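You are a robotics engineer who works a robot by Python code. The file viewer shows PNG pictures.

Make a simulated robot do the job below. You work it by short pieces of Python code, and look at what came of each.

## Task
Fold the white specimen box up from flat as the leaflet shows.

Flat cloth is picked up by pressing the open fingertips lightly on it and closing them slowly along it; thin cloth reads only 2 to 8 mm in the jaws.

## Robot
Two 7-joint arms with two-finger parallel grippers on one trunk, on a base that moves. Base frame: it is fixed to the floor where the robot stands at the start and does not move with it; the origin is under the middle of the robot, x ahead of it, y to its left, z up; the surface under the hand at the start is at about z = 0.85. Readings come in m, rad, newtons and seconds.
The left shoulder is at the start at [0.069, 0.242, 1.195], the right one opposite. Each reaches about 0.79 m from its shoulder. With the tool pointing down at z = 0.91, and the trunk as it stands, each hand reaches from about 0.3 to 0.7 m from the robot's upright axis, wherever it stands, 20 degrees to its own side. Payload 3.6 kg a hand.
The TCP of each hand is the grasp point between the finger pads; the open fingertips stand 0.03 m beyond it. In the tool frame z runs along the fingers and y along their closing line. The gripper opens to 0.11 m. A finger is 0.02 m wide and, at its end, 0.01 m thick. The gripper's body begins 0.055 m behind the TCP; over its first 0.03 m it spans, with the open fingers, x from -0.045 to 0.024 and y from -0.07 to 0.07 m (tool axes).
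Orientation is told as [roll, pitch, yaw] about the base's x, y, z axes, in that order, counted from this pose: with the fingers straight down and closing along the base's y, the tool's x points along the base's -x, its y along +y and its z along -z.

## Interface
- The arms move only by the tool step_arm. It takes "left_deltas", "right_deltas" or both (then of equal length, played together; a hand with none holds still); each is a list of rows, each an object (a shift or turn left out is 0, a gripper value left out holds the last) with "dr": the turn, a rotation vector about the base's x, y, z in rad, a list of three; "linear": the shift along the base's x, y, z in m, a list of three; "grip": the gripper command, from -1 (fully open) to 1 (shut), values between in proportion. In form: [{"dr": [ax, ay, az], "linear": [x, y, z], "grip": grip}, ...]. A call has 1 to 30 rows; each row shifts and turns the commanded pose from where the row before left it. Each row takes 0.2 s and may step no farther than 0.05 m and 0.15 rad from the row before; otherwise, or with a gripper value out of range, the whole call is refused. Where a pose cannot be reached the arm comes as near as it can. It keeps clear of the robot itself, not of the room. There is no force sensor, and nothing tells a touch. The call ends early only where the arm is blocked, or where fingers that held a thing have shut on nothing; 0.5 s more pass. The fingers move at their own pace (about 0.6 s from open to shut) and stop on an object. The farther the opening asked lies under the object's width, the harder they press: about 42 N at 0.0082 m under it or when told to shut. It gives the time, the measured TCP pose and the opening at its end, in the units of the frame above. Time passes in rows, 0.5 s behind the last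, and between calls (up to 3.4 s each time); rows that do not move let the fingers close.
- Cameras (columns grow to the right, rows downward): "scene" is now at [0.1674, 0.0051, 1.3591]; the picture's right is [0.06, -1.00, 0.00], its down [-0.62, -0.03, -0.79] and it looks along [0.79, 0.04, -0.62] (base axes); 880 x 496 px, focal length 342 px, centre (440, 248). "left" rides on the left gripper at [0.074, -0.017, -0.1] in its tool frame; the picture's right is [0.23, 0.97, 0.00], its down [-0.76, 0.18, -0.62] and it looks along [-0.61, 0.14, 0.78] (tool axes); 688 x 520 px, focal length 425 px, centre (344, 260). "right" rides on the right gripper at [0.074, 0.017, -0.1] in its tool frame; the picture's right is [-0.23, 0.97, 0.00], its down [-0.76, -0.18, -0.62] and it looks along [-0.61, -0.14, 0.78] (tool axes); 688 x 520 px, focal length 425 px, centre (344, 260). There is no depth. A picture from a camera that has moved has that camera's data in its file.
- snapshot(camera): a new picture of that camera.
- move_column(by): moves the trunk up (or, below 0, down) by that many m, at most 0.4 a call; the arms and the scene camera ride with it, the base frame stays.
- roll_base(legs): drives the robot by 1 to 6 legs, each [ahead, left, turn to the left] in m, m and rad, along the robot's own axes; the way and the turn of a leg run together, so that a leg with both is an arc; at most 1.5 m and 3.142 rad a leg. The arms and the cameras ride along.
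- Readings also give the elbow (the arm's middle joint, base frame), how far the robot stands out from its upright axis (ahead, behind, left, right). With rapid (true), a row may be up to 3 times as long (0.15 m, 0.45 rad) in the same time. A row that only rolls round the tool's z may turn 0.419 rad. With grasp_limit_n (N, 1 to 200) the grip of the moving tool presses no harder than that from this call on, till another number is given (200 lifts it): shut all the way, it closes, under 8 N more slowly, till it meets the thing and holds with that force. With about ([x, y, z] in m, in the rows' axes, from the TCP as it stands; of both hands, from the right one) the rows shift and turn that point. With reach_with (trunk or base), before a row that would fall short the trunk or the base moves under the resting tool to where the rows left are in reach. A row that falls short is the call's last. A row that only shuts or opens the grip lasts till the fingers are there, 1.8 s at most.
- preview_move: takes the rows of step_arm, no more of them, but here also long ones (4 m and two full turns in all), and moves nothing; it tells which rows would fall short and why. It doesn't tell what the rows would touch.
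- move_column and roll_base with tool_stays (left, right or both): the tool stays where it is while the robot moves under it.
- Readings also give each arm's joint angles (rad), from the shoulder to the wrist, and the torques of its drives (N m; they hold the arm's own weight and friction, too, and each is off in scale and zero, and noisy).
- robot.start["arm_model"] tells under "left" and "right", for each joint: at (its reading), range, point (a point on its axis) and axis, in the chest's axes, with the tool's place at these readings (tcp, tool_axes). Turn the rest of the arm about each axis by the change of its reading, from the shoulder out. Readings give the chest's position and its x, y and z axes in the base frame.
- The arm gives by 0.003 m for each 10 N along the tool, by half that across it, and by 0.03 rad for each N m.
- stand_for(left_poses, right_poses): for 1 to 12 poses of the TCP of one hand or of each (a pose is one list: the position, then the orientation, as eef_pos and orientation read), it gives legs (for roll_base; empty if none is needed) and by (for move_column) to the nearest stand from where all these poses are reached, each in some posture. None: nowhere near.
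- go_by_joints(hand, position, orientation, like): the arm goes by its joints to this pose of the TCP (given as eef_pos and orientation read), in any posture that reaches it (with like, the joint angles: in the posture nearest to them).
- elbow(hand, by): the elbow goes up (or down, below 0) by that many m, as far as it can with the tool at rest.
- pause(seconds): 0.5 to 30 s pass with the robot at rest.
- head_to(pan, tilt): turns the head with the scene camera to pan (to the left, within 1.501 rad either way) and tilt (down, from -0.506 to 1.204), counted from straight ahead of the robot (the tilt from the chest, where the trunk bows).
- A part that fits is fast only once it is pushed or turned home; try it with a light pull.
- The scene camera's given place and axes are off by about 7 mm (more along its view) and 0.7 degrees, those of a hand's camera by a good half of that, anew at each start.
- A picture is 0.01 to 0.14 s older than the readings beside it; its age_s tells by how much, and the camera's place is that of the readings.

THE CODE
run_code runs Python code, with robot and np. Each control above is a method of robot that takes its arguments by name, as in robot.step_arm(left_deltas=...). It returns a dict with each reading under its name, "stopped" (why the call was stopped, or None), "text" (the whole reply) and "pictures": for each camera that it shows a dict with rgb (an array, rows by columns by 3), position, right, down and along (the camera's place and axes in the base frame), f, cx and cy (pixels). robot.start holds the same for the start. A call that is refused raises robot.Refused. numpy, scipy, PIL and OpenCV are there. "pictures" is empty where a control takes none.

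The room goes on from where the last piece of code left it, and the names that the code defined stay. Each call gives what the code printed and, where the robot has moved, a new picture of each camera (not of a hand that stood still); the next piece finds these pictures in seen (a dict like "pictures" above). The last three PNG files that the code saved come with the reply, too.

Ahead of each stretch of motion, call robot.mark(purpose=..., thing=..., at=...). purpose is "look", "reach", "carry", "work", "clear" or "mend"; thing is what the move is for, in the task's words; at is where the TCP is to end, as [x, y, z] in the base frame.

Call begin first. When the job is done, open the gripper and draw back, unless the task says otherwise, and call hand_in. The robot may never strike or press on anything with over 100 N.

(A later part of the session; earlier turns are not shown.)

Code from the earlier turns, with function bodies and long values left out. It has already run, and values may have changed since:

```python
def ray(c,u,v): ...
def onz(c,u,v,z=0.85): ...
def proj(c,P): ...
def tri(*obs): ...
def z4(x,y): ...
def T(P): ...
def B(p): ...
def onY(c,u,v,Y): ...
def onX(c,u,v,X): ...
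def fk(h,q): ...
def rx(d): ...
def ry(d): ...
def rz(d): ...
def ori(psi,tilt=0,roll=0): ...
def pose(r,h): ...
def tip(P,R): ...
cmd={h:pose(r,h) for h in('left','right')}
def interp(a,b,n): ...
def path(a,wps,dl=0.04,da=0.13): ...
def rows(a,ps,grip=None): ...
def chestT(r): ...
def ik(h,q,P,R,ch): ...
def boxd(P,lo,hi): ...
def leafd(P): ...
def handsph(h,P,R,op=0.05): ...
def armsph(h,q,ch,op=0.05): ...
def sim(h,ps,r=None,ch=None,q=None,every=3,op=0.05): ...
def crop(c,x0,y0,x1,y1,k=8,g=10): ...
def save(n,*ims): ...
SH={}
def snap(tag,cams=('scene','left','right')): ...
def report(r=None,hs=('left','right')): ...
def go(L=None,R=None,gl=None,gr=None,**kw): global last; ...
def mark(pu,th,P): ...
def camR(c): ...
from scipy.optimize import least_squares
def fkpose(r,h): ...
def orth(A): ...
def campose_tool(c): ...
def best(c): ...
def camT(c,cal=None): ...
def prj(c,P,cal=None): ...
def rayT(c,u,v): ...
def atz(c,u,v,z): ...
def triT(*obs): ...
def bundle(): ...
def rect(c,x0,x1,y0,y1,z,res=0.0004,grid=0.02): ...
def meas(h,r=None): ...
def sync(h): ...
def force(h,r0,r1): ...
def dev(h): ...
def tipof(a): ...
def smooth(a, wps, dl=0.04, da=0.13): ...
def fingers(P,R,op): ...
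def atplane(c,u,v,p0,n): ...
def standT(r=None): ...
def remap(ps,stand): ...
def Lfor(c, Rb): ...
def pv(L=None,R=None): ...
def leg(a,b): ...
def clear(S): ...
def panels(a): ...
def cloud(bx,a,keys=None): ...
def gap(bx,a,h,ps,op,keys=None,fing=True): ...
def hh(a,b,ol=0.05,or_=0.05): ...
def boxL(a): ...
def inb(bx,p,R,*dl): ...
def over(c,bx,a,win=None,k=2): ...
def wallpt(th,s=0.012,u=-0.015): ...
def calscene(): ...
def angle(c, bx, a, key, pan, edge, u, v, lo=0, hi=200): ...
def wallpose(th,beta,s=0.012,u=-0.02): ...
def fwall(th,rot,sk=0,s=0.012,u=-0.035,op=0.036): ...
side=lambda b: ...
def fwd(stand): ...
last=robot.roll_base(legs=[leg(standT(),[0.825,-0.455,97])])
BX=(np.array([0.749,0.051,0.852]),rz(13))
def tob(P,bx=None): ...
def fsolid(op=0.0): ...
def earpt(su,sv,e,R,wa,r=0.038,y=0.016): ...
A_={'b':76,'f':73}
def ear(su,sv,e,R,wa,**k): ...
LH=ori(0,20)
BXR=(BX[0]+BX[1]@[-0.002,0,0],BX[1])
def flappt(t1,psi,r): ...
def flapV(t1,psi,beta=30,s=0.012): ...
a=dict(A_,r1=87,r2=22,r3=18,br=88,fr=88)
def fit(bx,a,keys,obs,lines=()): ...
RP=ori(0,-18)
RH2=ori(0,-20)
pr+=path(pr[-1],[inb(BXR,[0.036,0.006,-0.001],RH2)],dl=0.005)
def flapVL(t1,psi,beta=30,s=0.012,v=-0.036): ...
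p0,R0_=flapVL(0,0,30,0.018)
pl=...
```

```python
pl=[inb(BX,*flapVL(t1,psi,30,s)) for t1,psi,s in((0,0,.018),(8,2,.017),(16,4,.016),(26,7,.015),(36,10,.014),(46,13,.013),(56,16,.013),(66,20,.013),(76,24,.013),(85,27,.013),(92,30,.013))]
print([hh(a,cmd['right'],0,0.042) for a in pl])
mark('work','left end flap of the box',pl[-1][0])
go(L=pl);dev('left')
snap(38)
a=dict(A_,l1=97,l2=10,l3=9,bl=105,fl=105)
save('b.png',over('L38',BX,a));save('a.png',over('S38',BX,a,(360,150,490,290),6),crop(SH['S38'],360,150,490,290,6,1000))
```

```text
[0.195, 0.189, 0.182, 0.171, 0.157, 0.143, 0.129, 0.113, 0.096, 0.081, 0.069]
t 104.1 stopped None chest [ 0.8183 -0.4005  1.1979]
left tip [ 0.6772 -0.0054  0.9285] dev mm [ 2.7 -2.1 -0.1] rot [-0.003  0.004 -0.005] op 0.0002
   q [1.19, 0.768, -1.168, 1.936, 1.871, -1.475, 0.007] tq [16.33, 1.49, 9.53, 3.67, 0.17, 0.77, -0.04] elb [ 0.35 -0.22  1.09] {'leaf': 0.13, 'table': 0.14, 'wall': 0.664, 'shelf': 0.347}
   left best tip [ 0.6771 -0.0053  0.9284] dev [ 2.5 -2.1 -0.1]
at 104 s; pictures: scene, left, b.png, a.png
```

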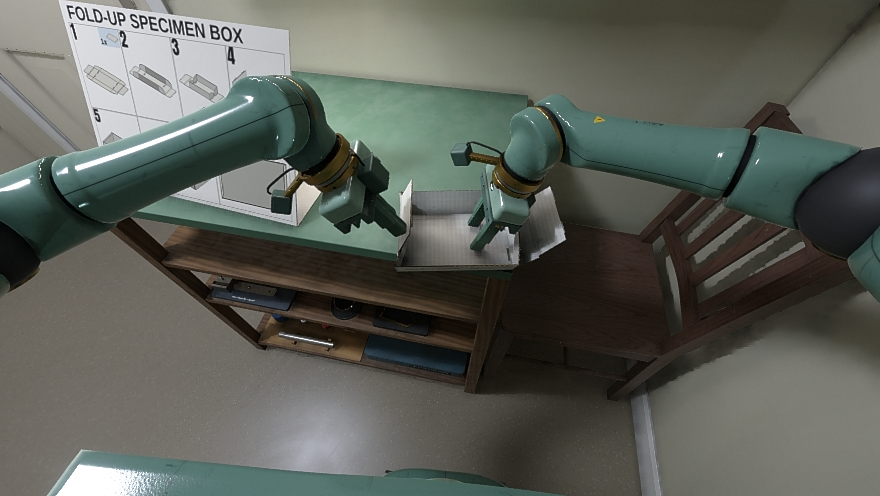

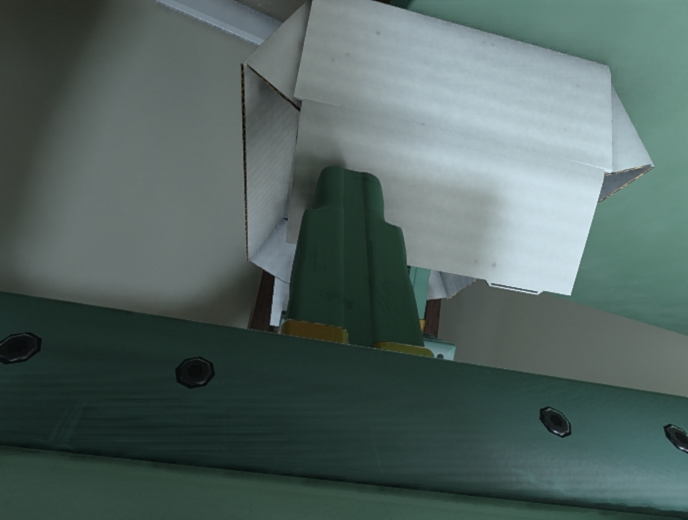

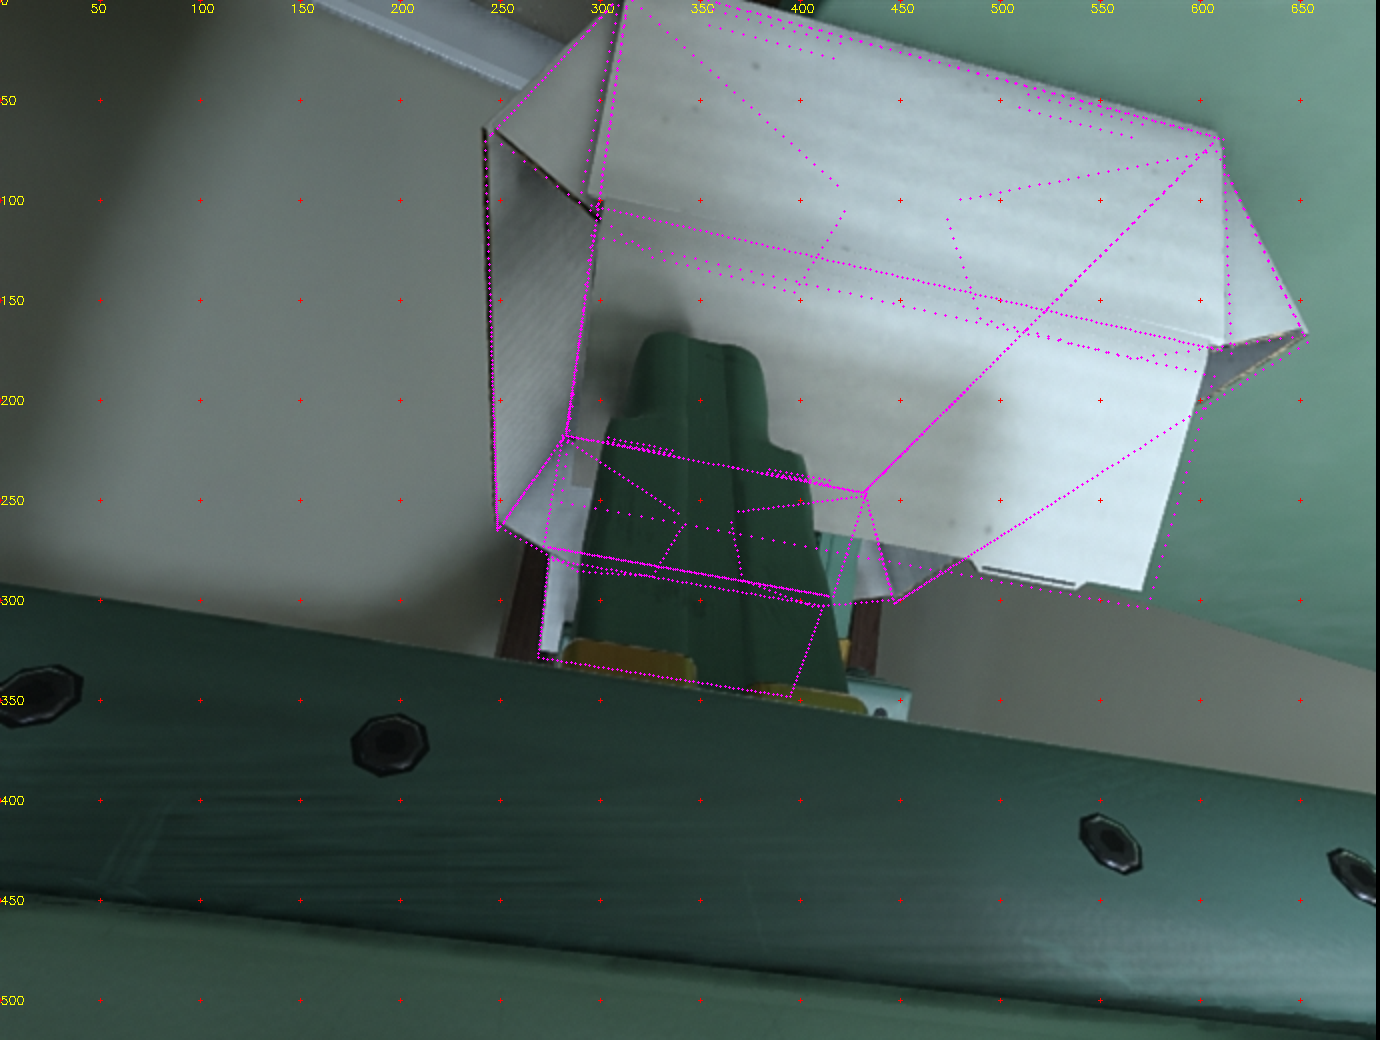

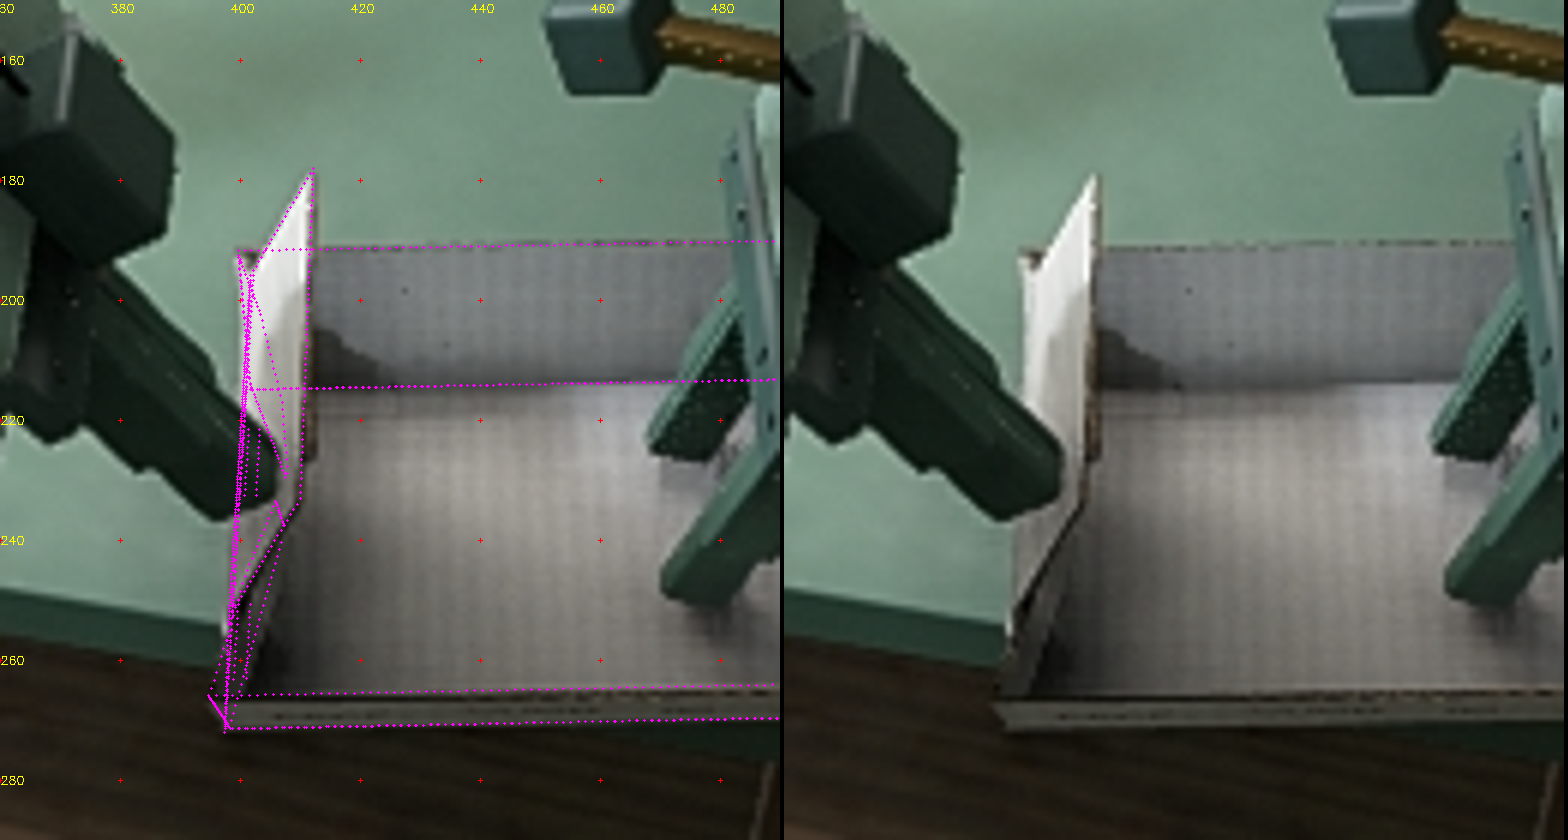

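```python
IH=0.0448
LP=ori(0,14)
pl=[inb(BX,*flapVL(t1,psi,b,0.013,v)) for t1,psi,b,v in((84,14,28,-.036),(68,9,26,-.036),(51,5,24,-.036))]
pl+=smooth(pl[-1],[inb(BX,[-0.174,-0.03,0.083],ori(0,21),0.025),inb(BX,[-0.15,-0.018,0.102],ori(0,18),0.03),inb(BX,[-0.11,-0.004,0.092],LP,0.03),inb(BX,[-0.099,-0.002,0.063],LP,0.018)])
A_.update(l1=46,l2=2,l3=2,bl=83,f=67)
print([gap(BX,A_,'left',a,0.05) for a in pl],gap(BX,A_,'left',inb(BX,[-0.095,0,0.035],LP),0.03,keys=['l1','l3']),hh(inb(BX,[-0.075,0,0.035],LP),cmd['right']))
mark('reach','left ears of the box',inb(BX,[-0.099,0,0.05],LP)[0])
go(L=pl,gl={3:0.052});dev('left')
snap(39)
save('b.png',over('L39',BX,A_));save('a.png',over('S39',BX,A_,(320,150,590,300),5))
```

```text
[0.029, 0.014, 0.004, 0.011, 0.023, 0.03, 0.042, 0.028, 0.012] 0.016 0.036
t 106.3 stopped None chest [ 0.8183 -0.4004  1.1979]
left tip [0.6544 0.0253 0.9136] dev mm [ 1.4 -1.6 -1.4] rot [ 0.002 -0.001 -0.002] op 0.0516
   q [1.347, 0.63, -1.302, 1.752, 1.92, -1.735, 0.133] tq [17.96, 1.21, 10.49, 3.28, 0.03, 0.4, -0.04] elb [ 0.39 -0.18  1.11] {'leaf': 0.121, 'table': 0.142, 'wall': 0.659, 'shelf': 0.306}
   left best tip [0.6544 0.0254 0.9149] dev [ 1.4 -1.4 -0.1]
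at 106 s; pictures: scene, left, b.png, a.png
```

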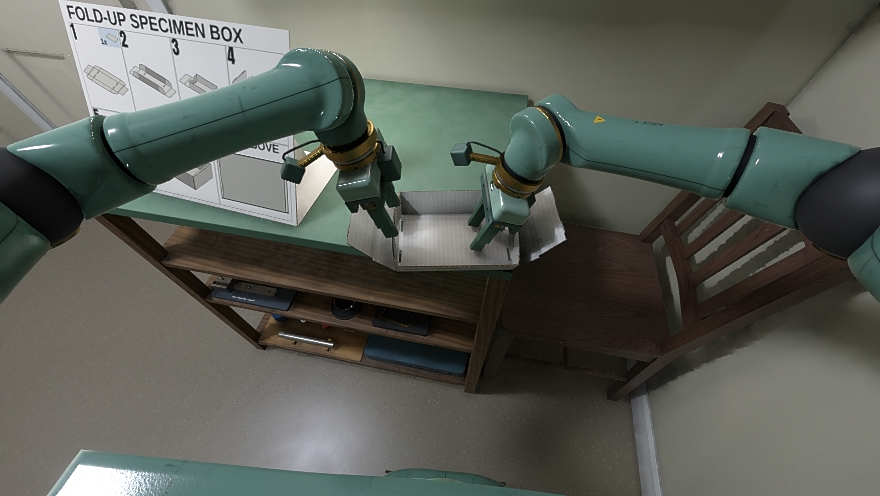

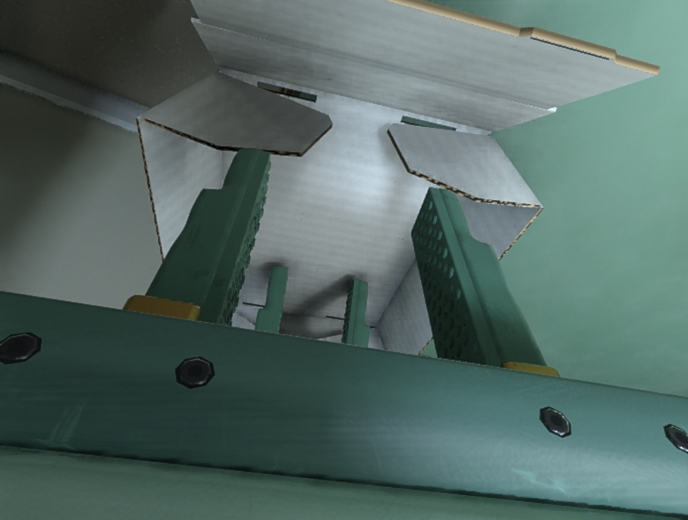

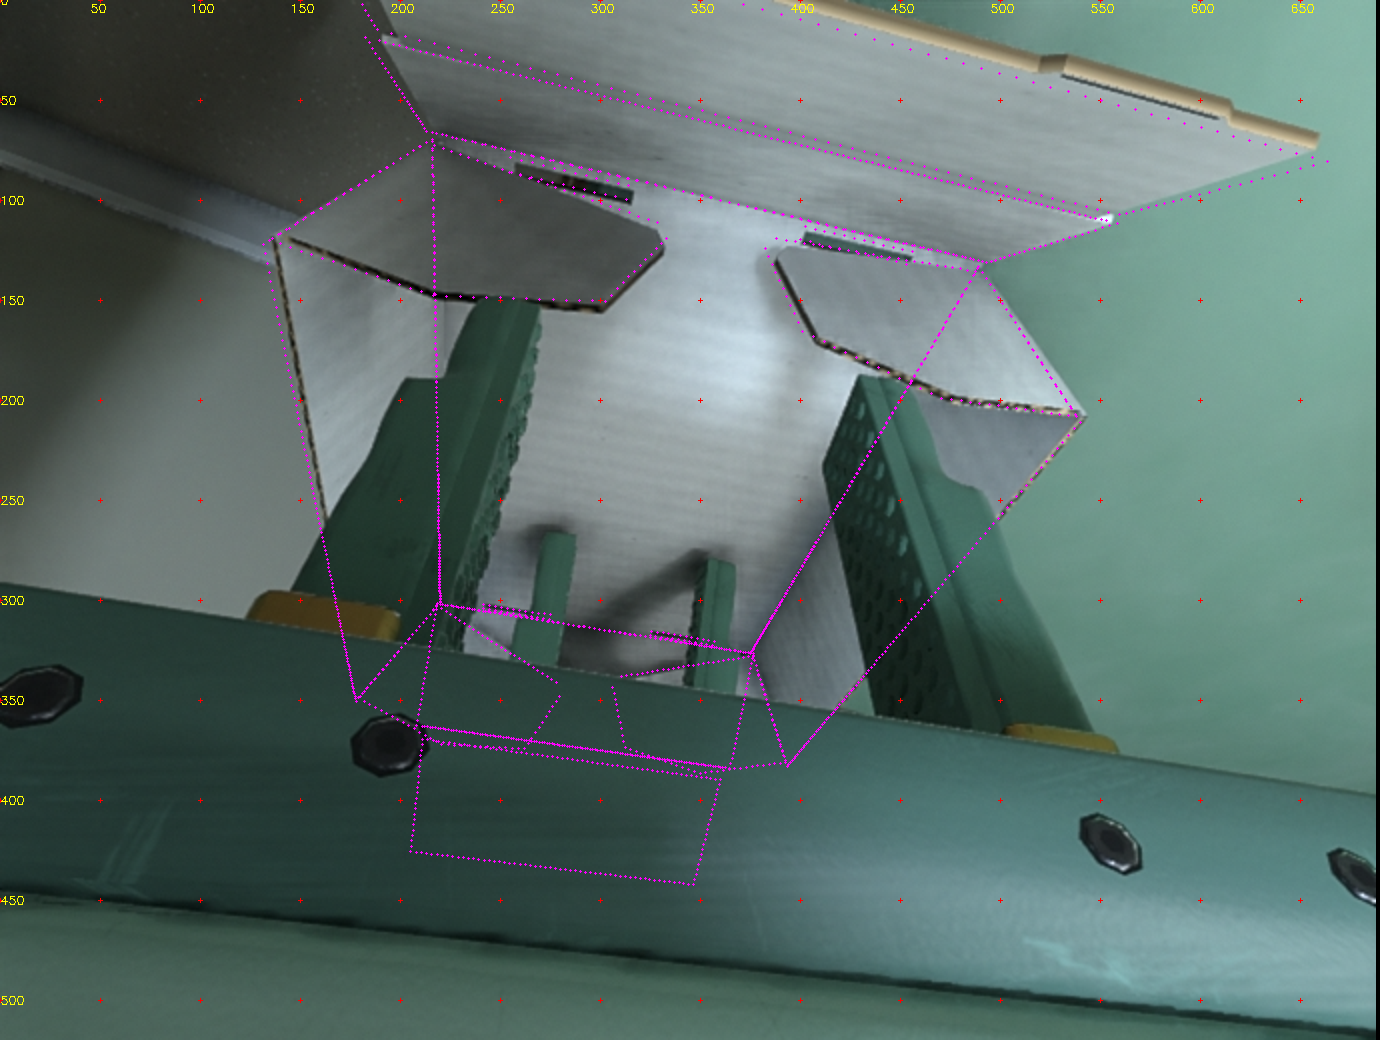

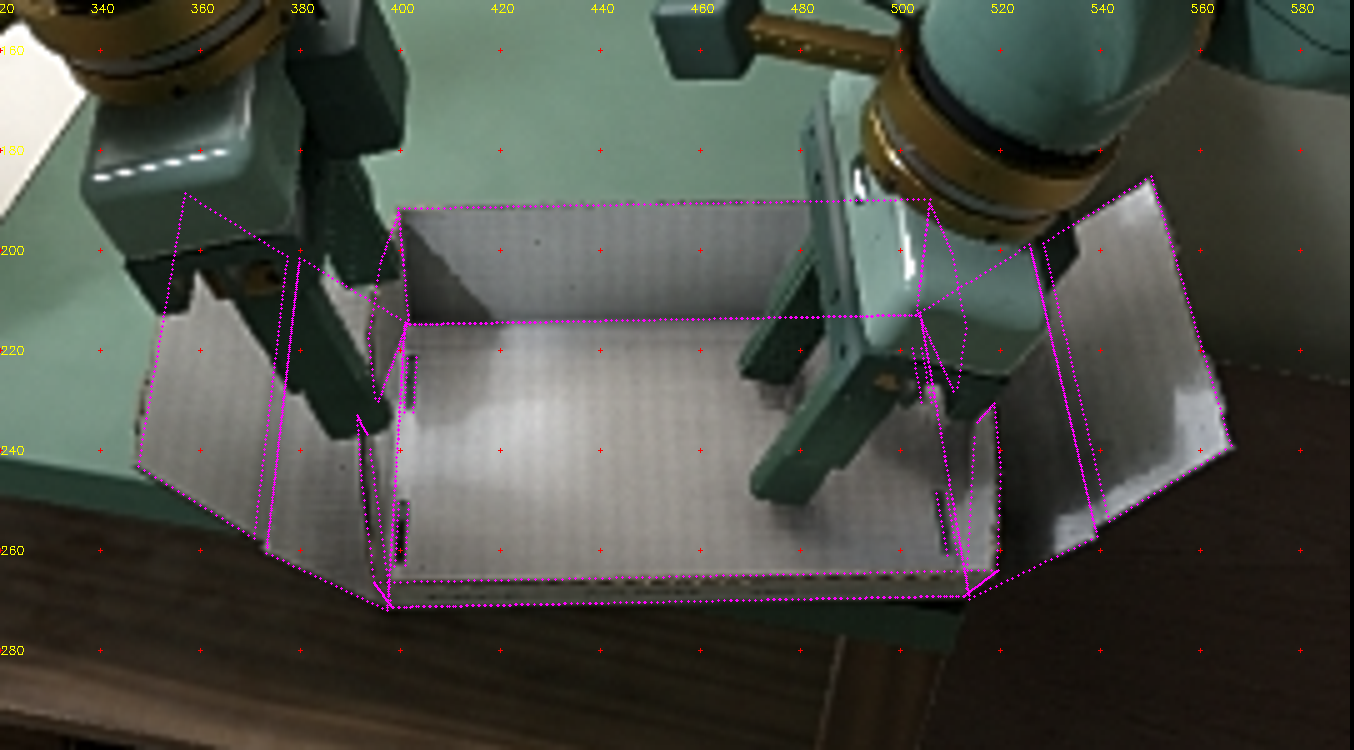

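```python
sync('left')
seq=[(-.099,-.002,.055,None),(-.099,-.002,.0497,None),(-.098,-.0015,.0487,.048),(-.096,-.001,.0475,.044),(-.094,-.0005,.0464,.0405),(-.092,0,.0452,.037),(-.090,0,.044,.0338),(-.0876,0,.0426,.0306)]
pl=[inb(BX,s[:3],LP) for s in seq]
mark('work','left ears: press down to hold the long walls upright',inb(BX,[-.074,0,.036],LP)[0])
ra=last
go(L=pl,gl={i:s[3] for i,s in enumerate(seq) if s[3]},grasp_limit_n=40);dev('left');print(force('left',ra,last))
snap(40)
a=dict(A_,b=82,f=82,bl=99,fl=99)
save('b.png',over('L40',BX,a));save('a.png',over('S40',BX,a,(320,150,590,300),5))
```

```text
t 108.2 stopped None chest [ 0.8184 -0.4007  1.198 ]
left tip [0.6621 0.0328 0.8964] dev mm [-1.6  1.4  1.8] rot [ 0.003 -0.003  0.002] op 0.0301
   q [1.316, 0.592, -1.306, 1.7, 1.871, -1.703, 0.106] tq [14.85, 0.29, 6.87, 1.88, 0.01, 0.01, -0.06] elb [ 0.4  -0.17  1.1 ] {'leaf': 0.114, 'table': 0.124, 'wall': 0.651, 'shelf': 0.31}
   left best tip [0.6629 0.033  0.8978] dev [-0.8  1.6  3.1]
[-0.5759  0.3527  8.6253]
at 108 s; pictures: scene, left, b.png, a.png
```

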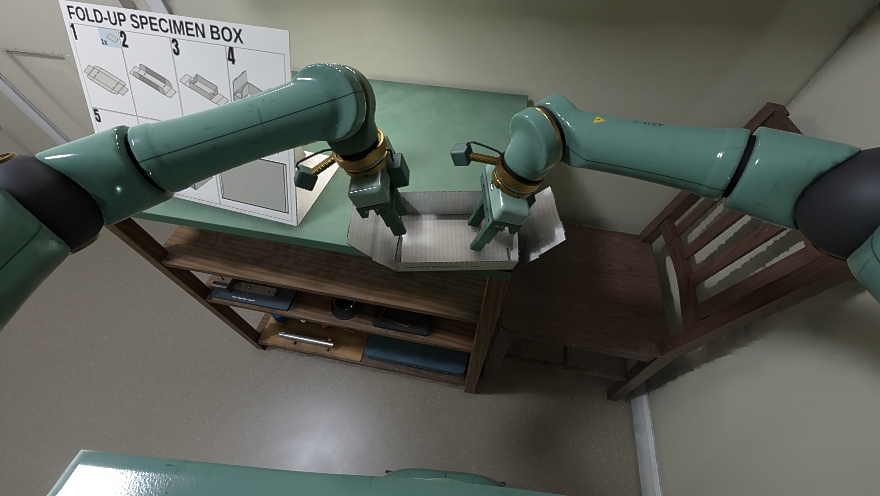

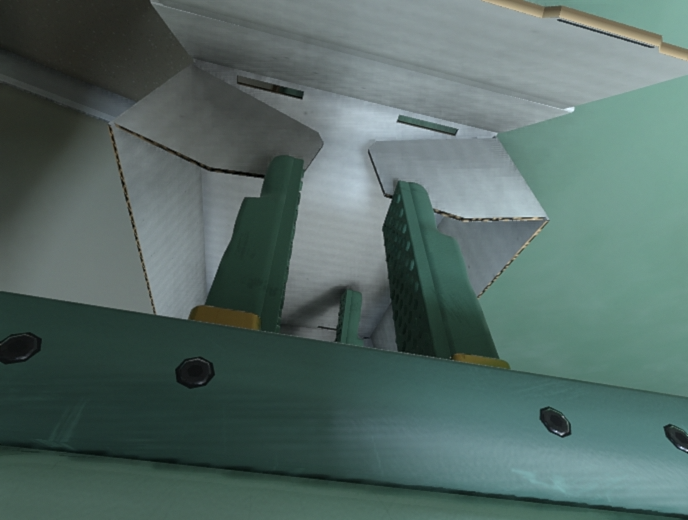

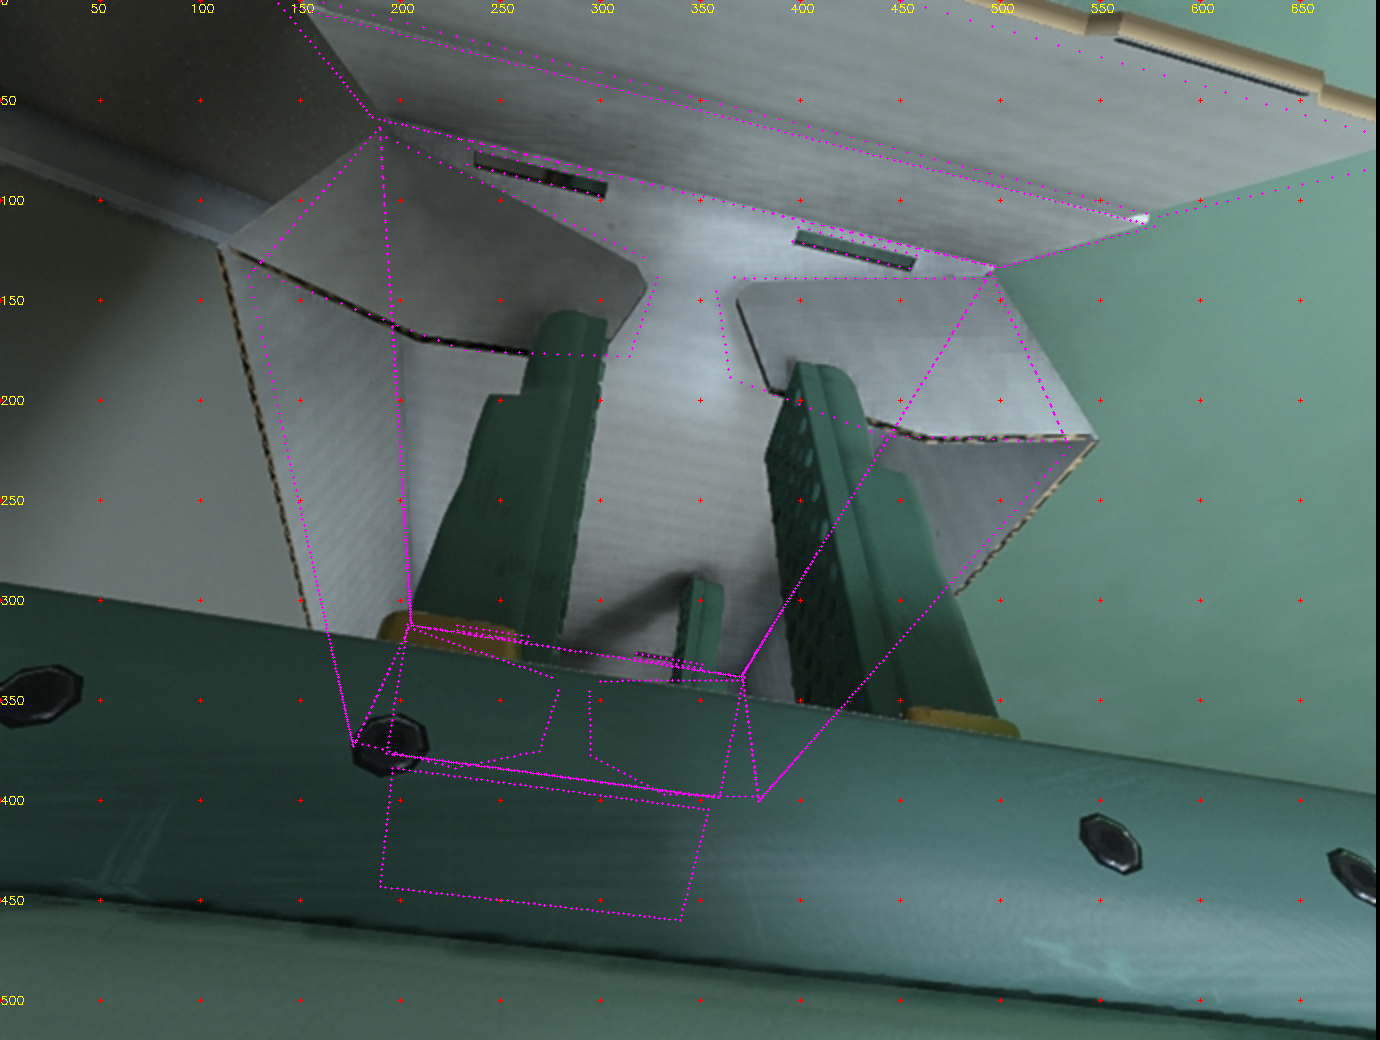

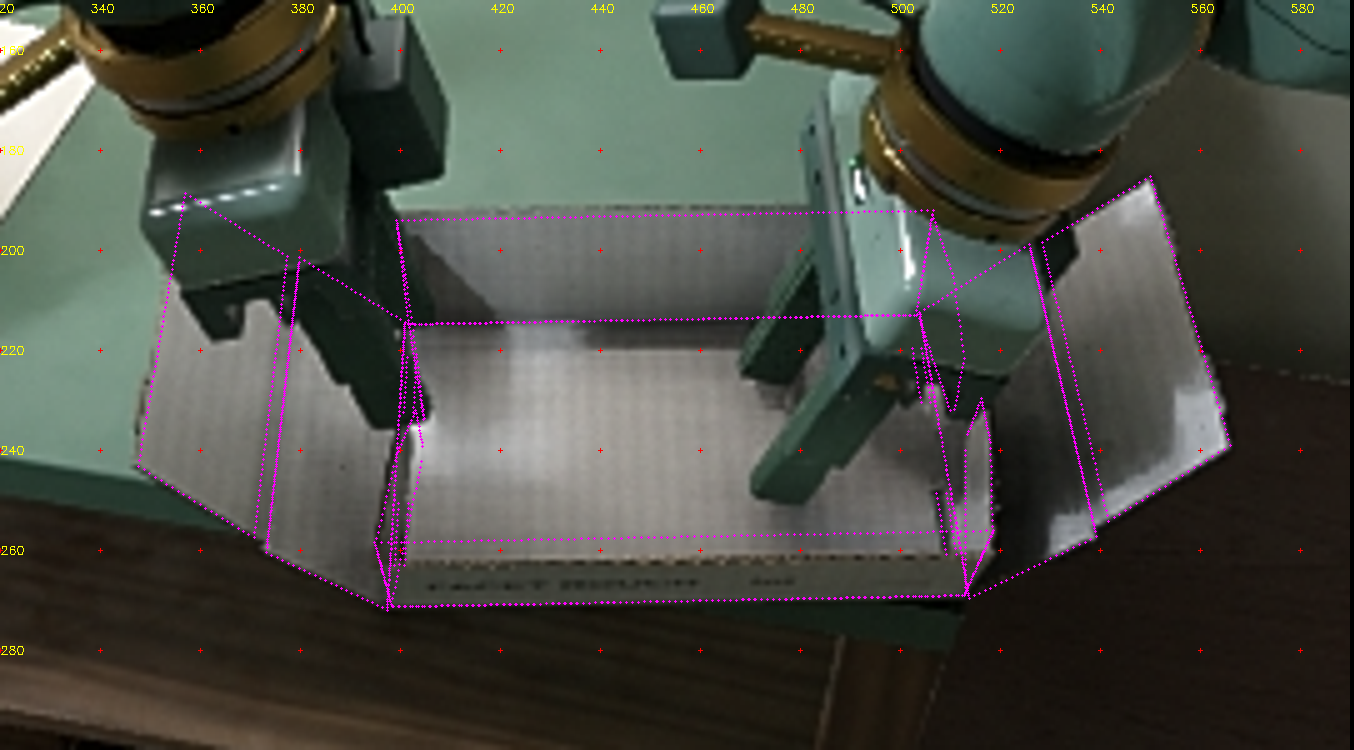

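```python
A_=fit(BX,dict(A_,bl=98,fl=98),['f','b','fl','bl'],[('L40','f',3,110,123),('L40','b',3,548,219),('L40','fl',4,209,168),('L40','bl',4,462,219),('L40','bl',3,384,195)])
seq=[(-.085,0,.0398,.0272),(-.0825,0,.037,.0238)]
go(L=[inb(BX,s[:3],LP) for s in seq],gl={i:s[3] for i,s in enumerate(seq)});dev('left');print(force('left',ra,last))
snap(41)
a=dict(A_,b=82,f=82,bl=104,fl=104)
save('b.png',over('L41',BX,a));save('a.png',over('S41',BX,a,(320,150,590,300),5))
```

```text
{'f': np.float64(74.5), 'b': np.float64(74.7), 'fl': np.float64(91.7), 'bl': np.float64(93.4)} [-5.3  8.2  1.6  5.6  1.5  0.   0.6  2.7 -1.9 -1.9  0.2  0.1 -0.2 -0.1]
t 108.9 stopped None chest [ 0.8183 -0.4016  1.199 ]
left tip [0.6693 0.0357 0.8935] dev mm [0.7 3.2 4.5] rot [0.003 0.002 0.001] op 0.0234
   q [1.312, 0.572, -1.312, 1.686, 1.857, -1.702, 0.112] tq [14.08, 2.0, 6.27, 0.73, -0.24, -0.31, 0.03] elb [ 0.4  -0.17  1.1 ] {'leaf': 0.116, 'table': 0.121, 'wall': 0.645, 'shelf': 0.312}
   left best tip [0.6683 0.0343 0.8945] dev [-0.2  1.7  5.5]
[ 1.1865  0.1392 10.4363]
at 109 s; pictures: scene, left, b.png, a.png
```

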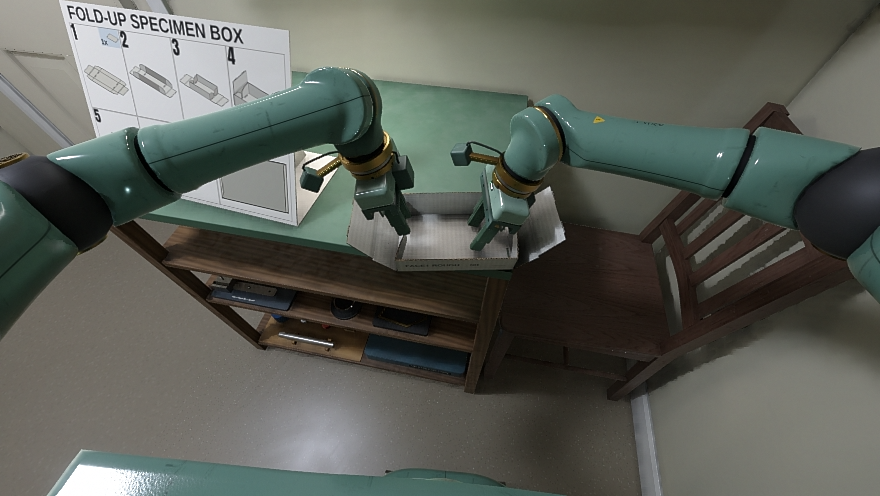

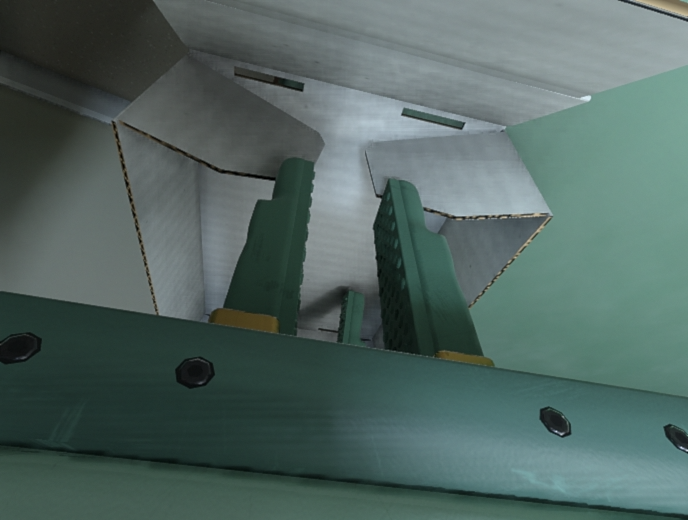

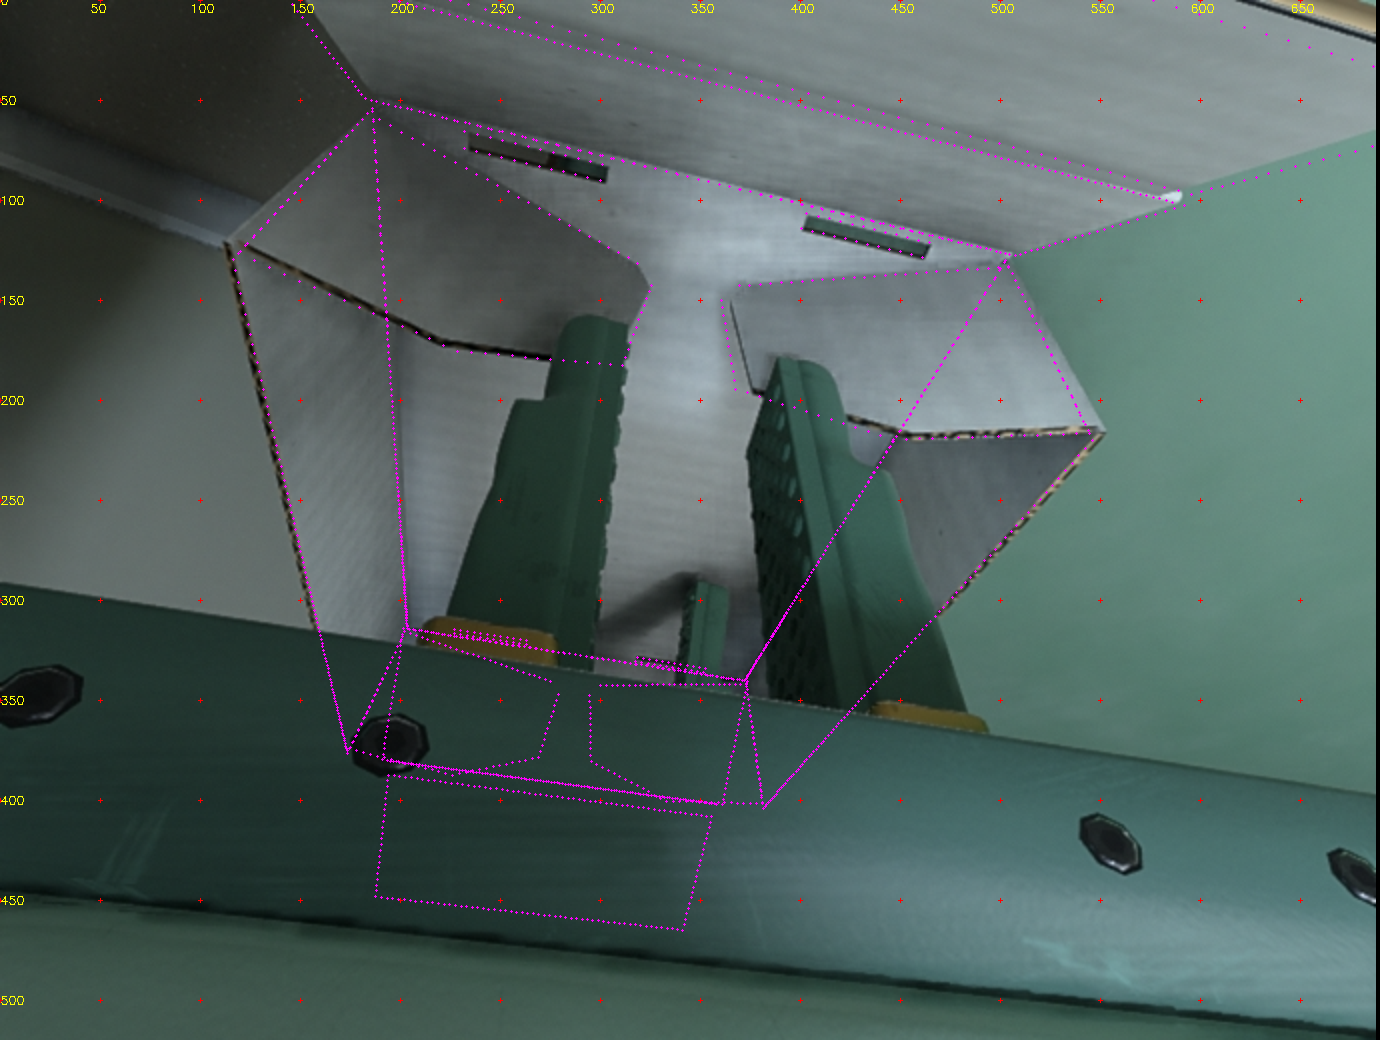

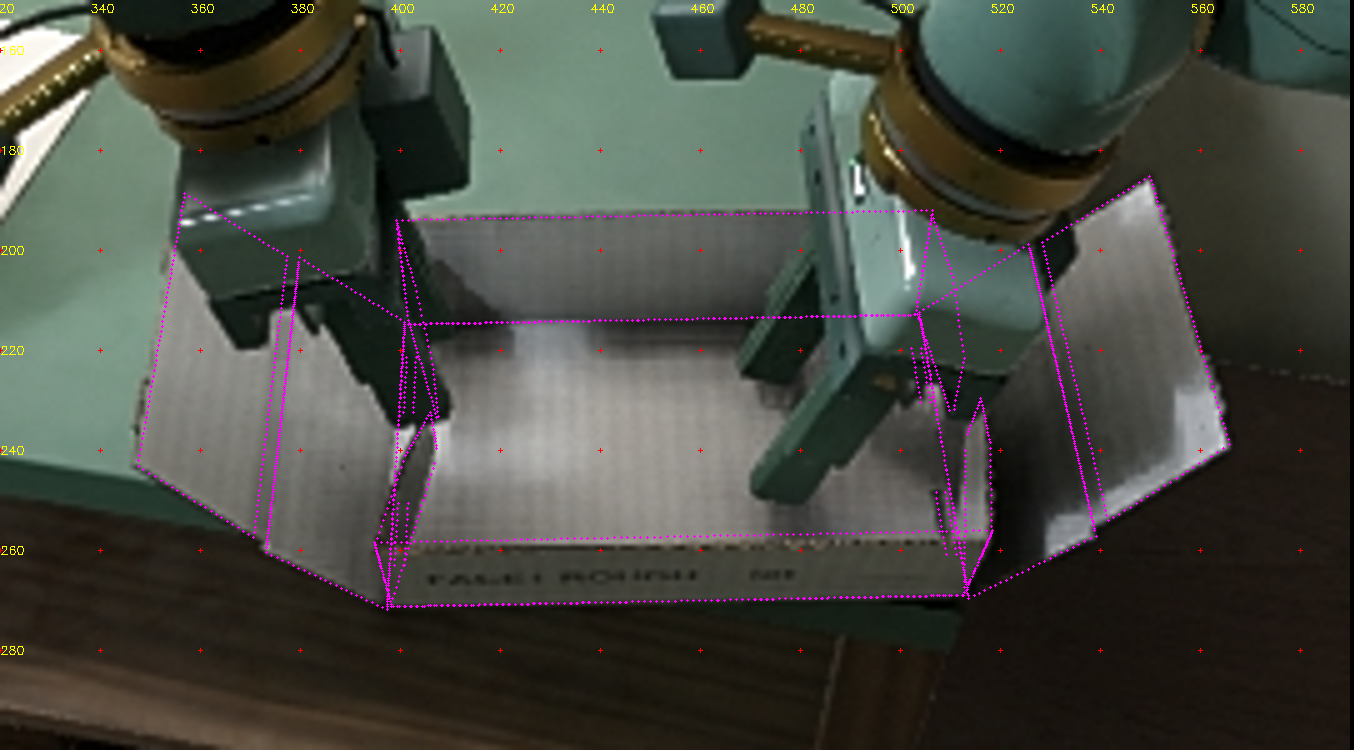

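```python
seq=[(-.0815,-0.0005,.0352,.0201),(-.0805,-0.001,.0333,.0164)]
go(L=[inb(BX,s[:3],LP) for s in seq],gl={i:s[3] for i,s in enumerate(seq)});dev('left');print(force('left',ra,last))
snap(42)
a=dict(A_,b=88,f=88,bl=105,fl=105)
save('b.png',over('L42',BX,a,k=1),over('R42',BXR,a,k=1));save('a.png',over('S42',BX,a,(320,150,590,300),5))
```

```text
t 109.7 stopped None chest [ 0.8184 -0.4012  1.199 ]
left tip [0.6707 0.035  0.8898] dev mm [-0.1  2.8  4.5] rot [ 0.008 -0.002  0.003] op 0.0153
   q [1.3, 0.571, -1.311, 1.689, 1.838, -1.686, 0.108] tq [12.82, 1.97, 5.32, 2.57, 0.11, -0.71, -0.08] elb [ 0.4  -0.17  1.09] {'leaf': 0.116, 'table': 0.117, 'wall': 0.644, 'shelf': 0.315}
   left best tip [0.6706 0.0338 0.89  ] dev [-0.3  1.6  4.7]
[ 2.4442  3.5941 10.7009]
at 110 s; pictures: scene, left, b.png, a.png
```

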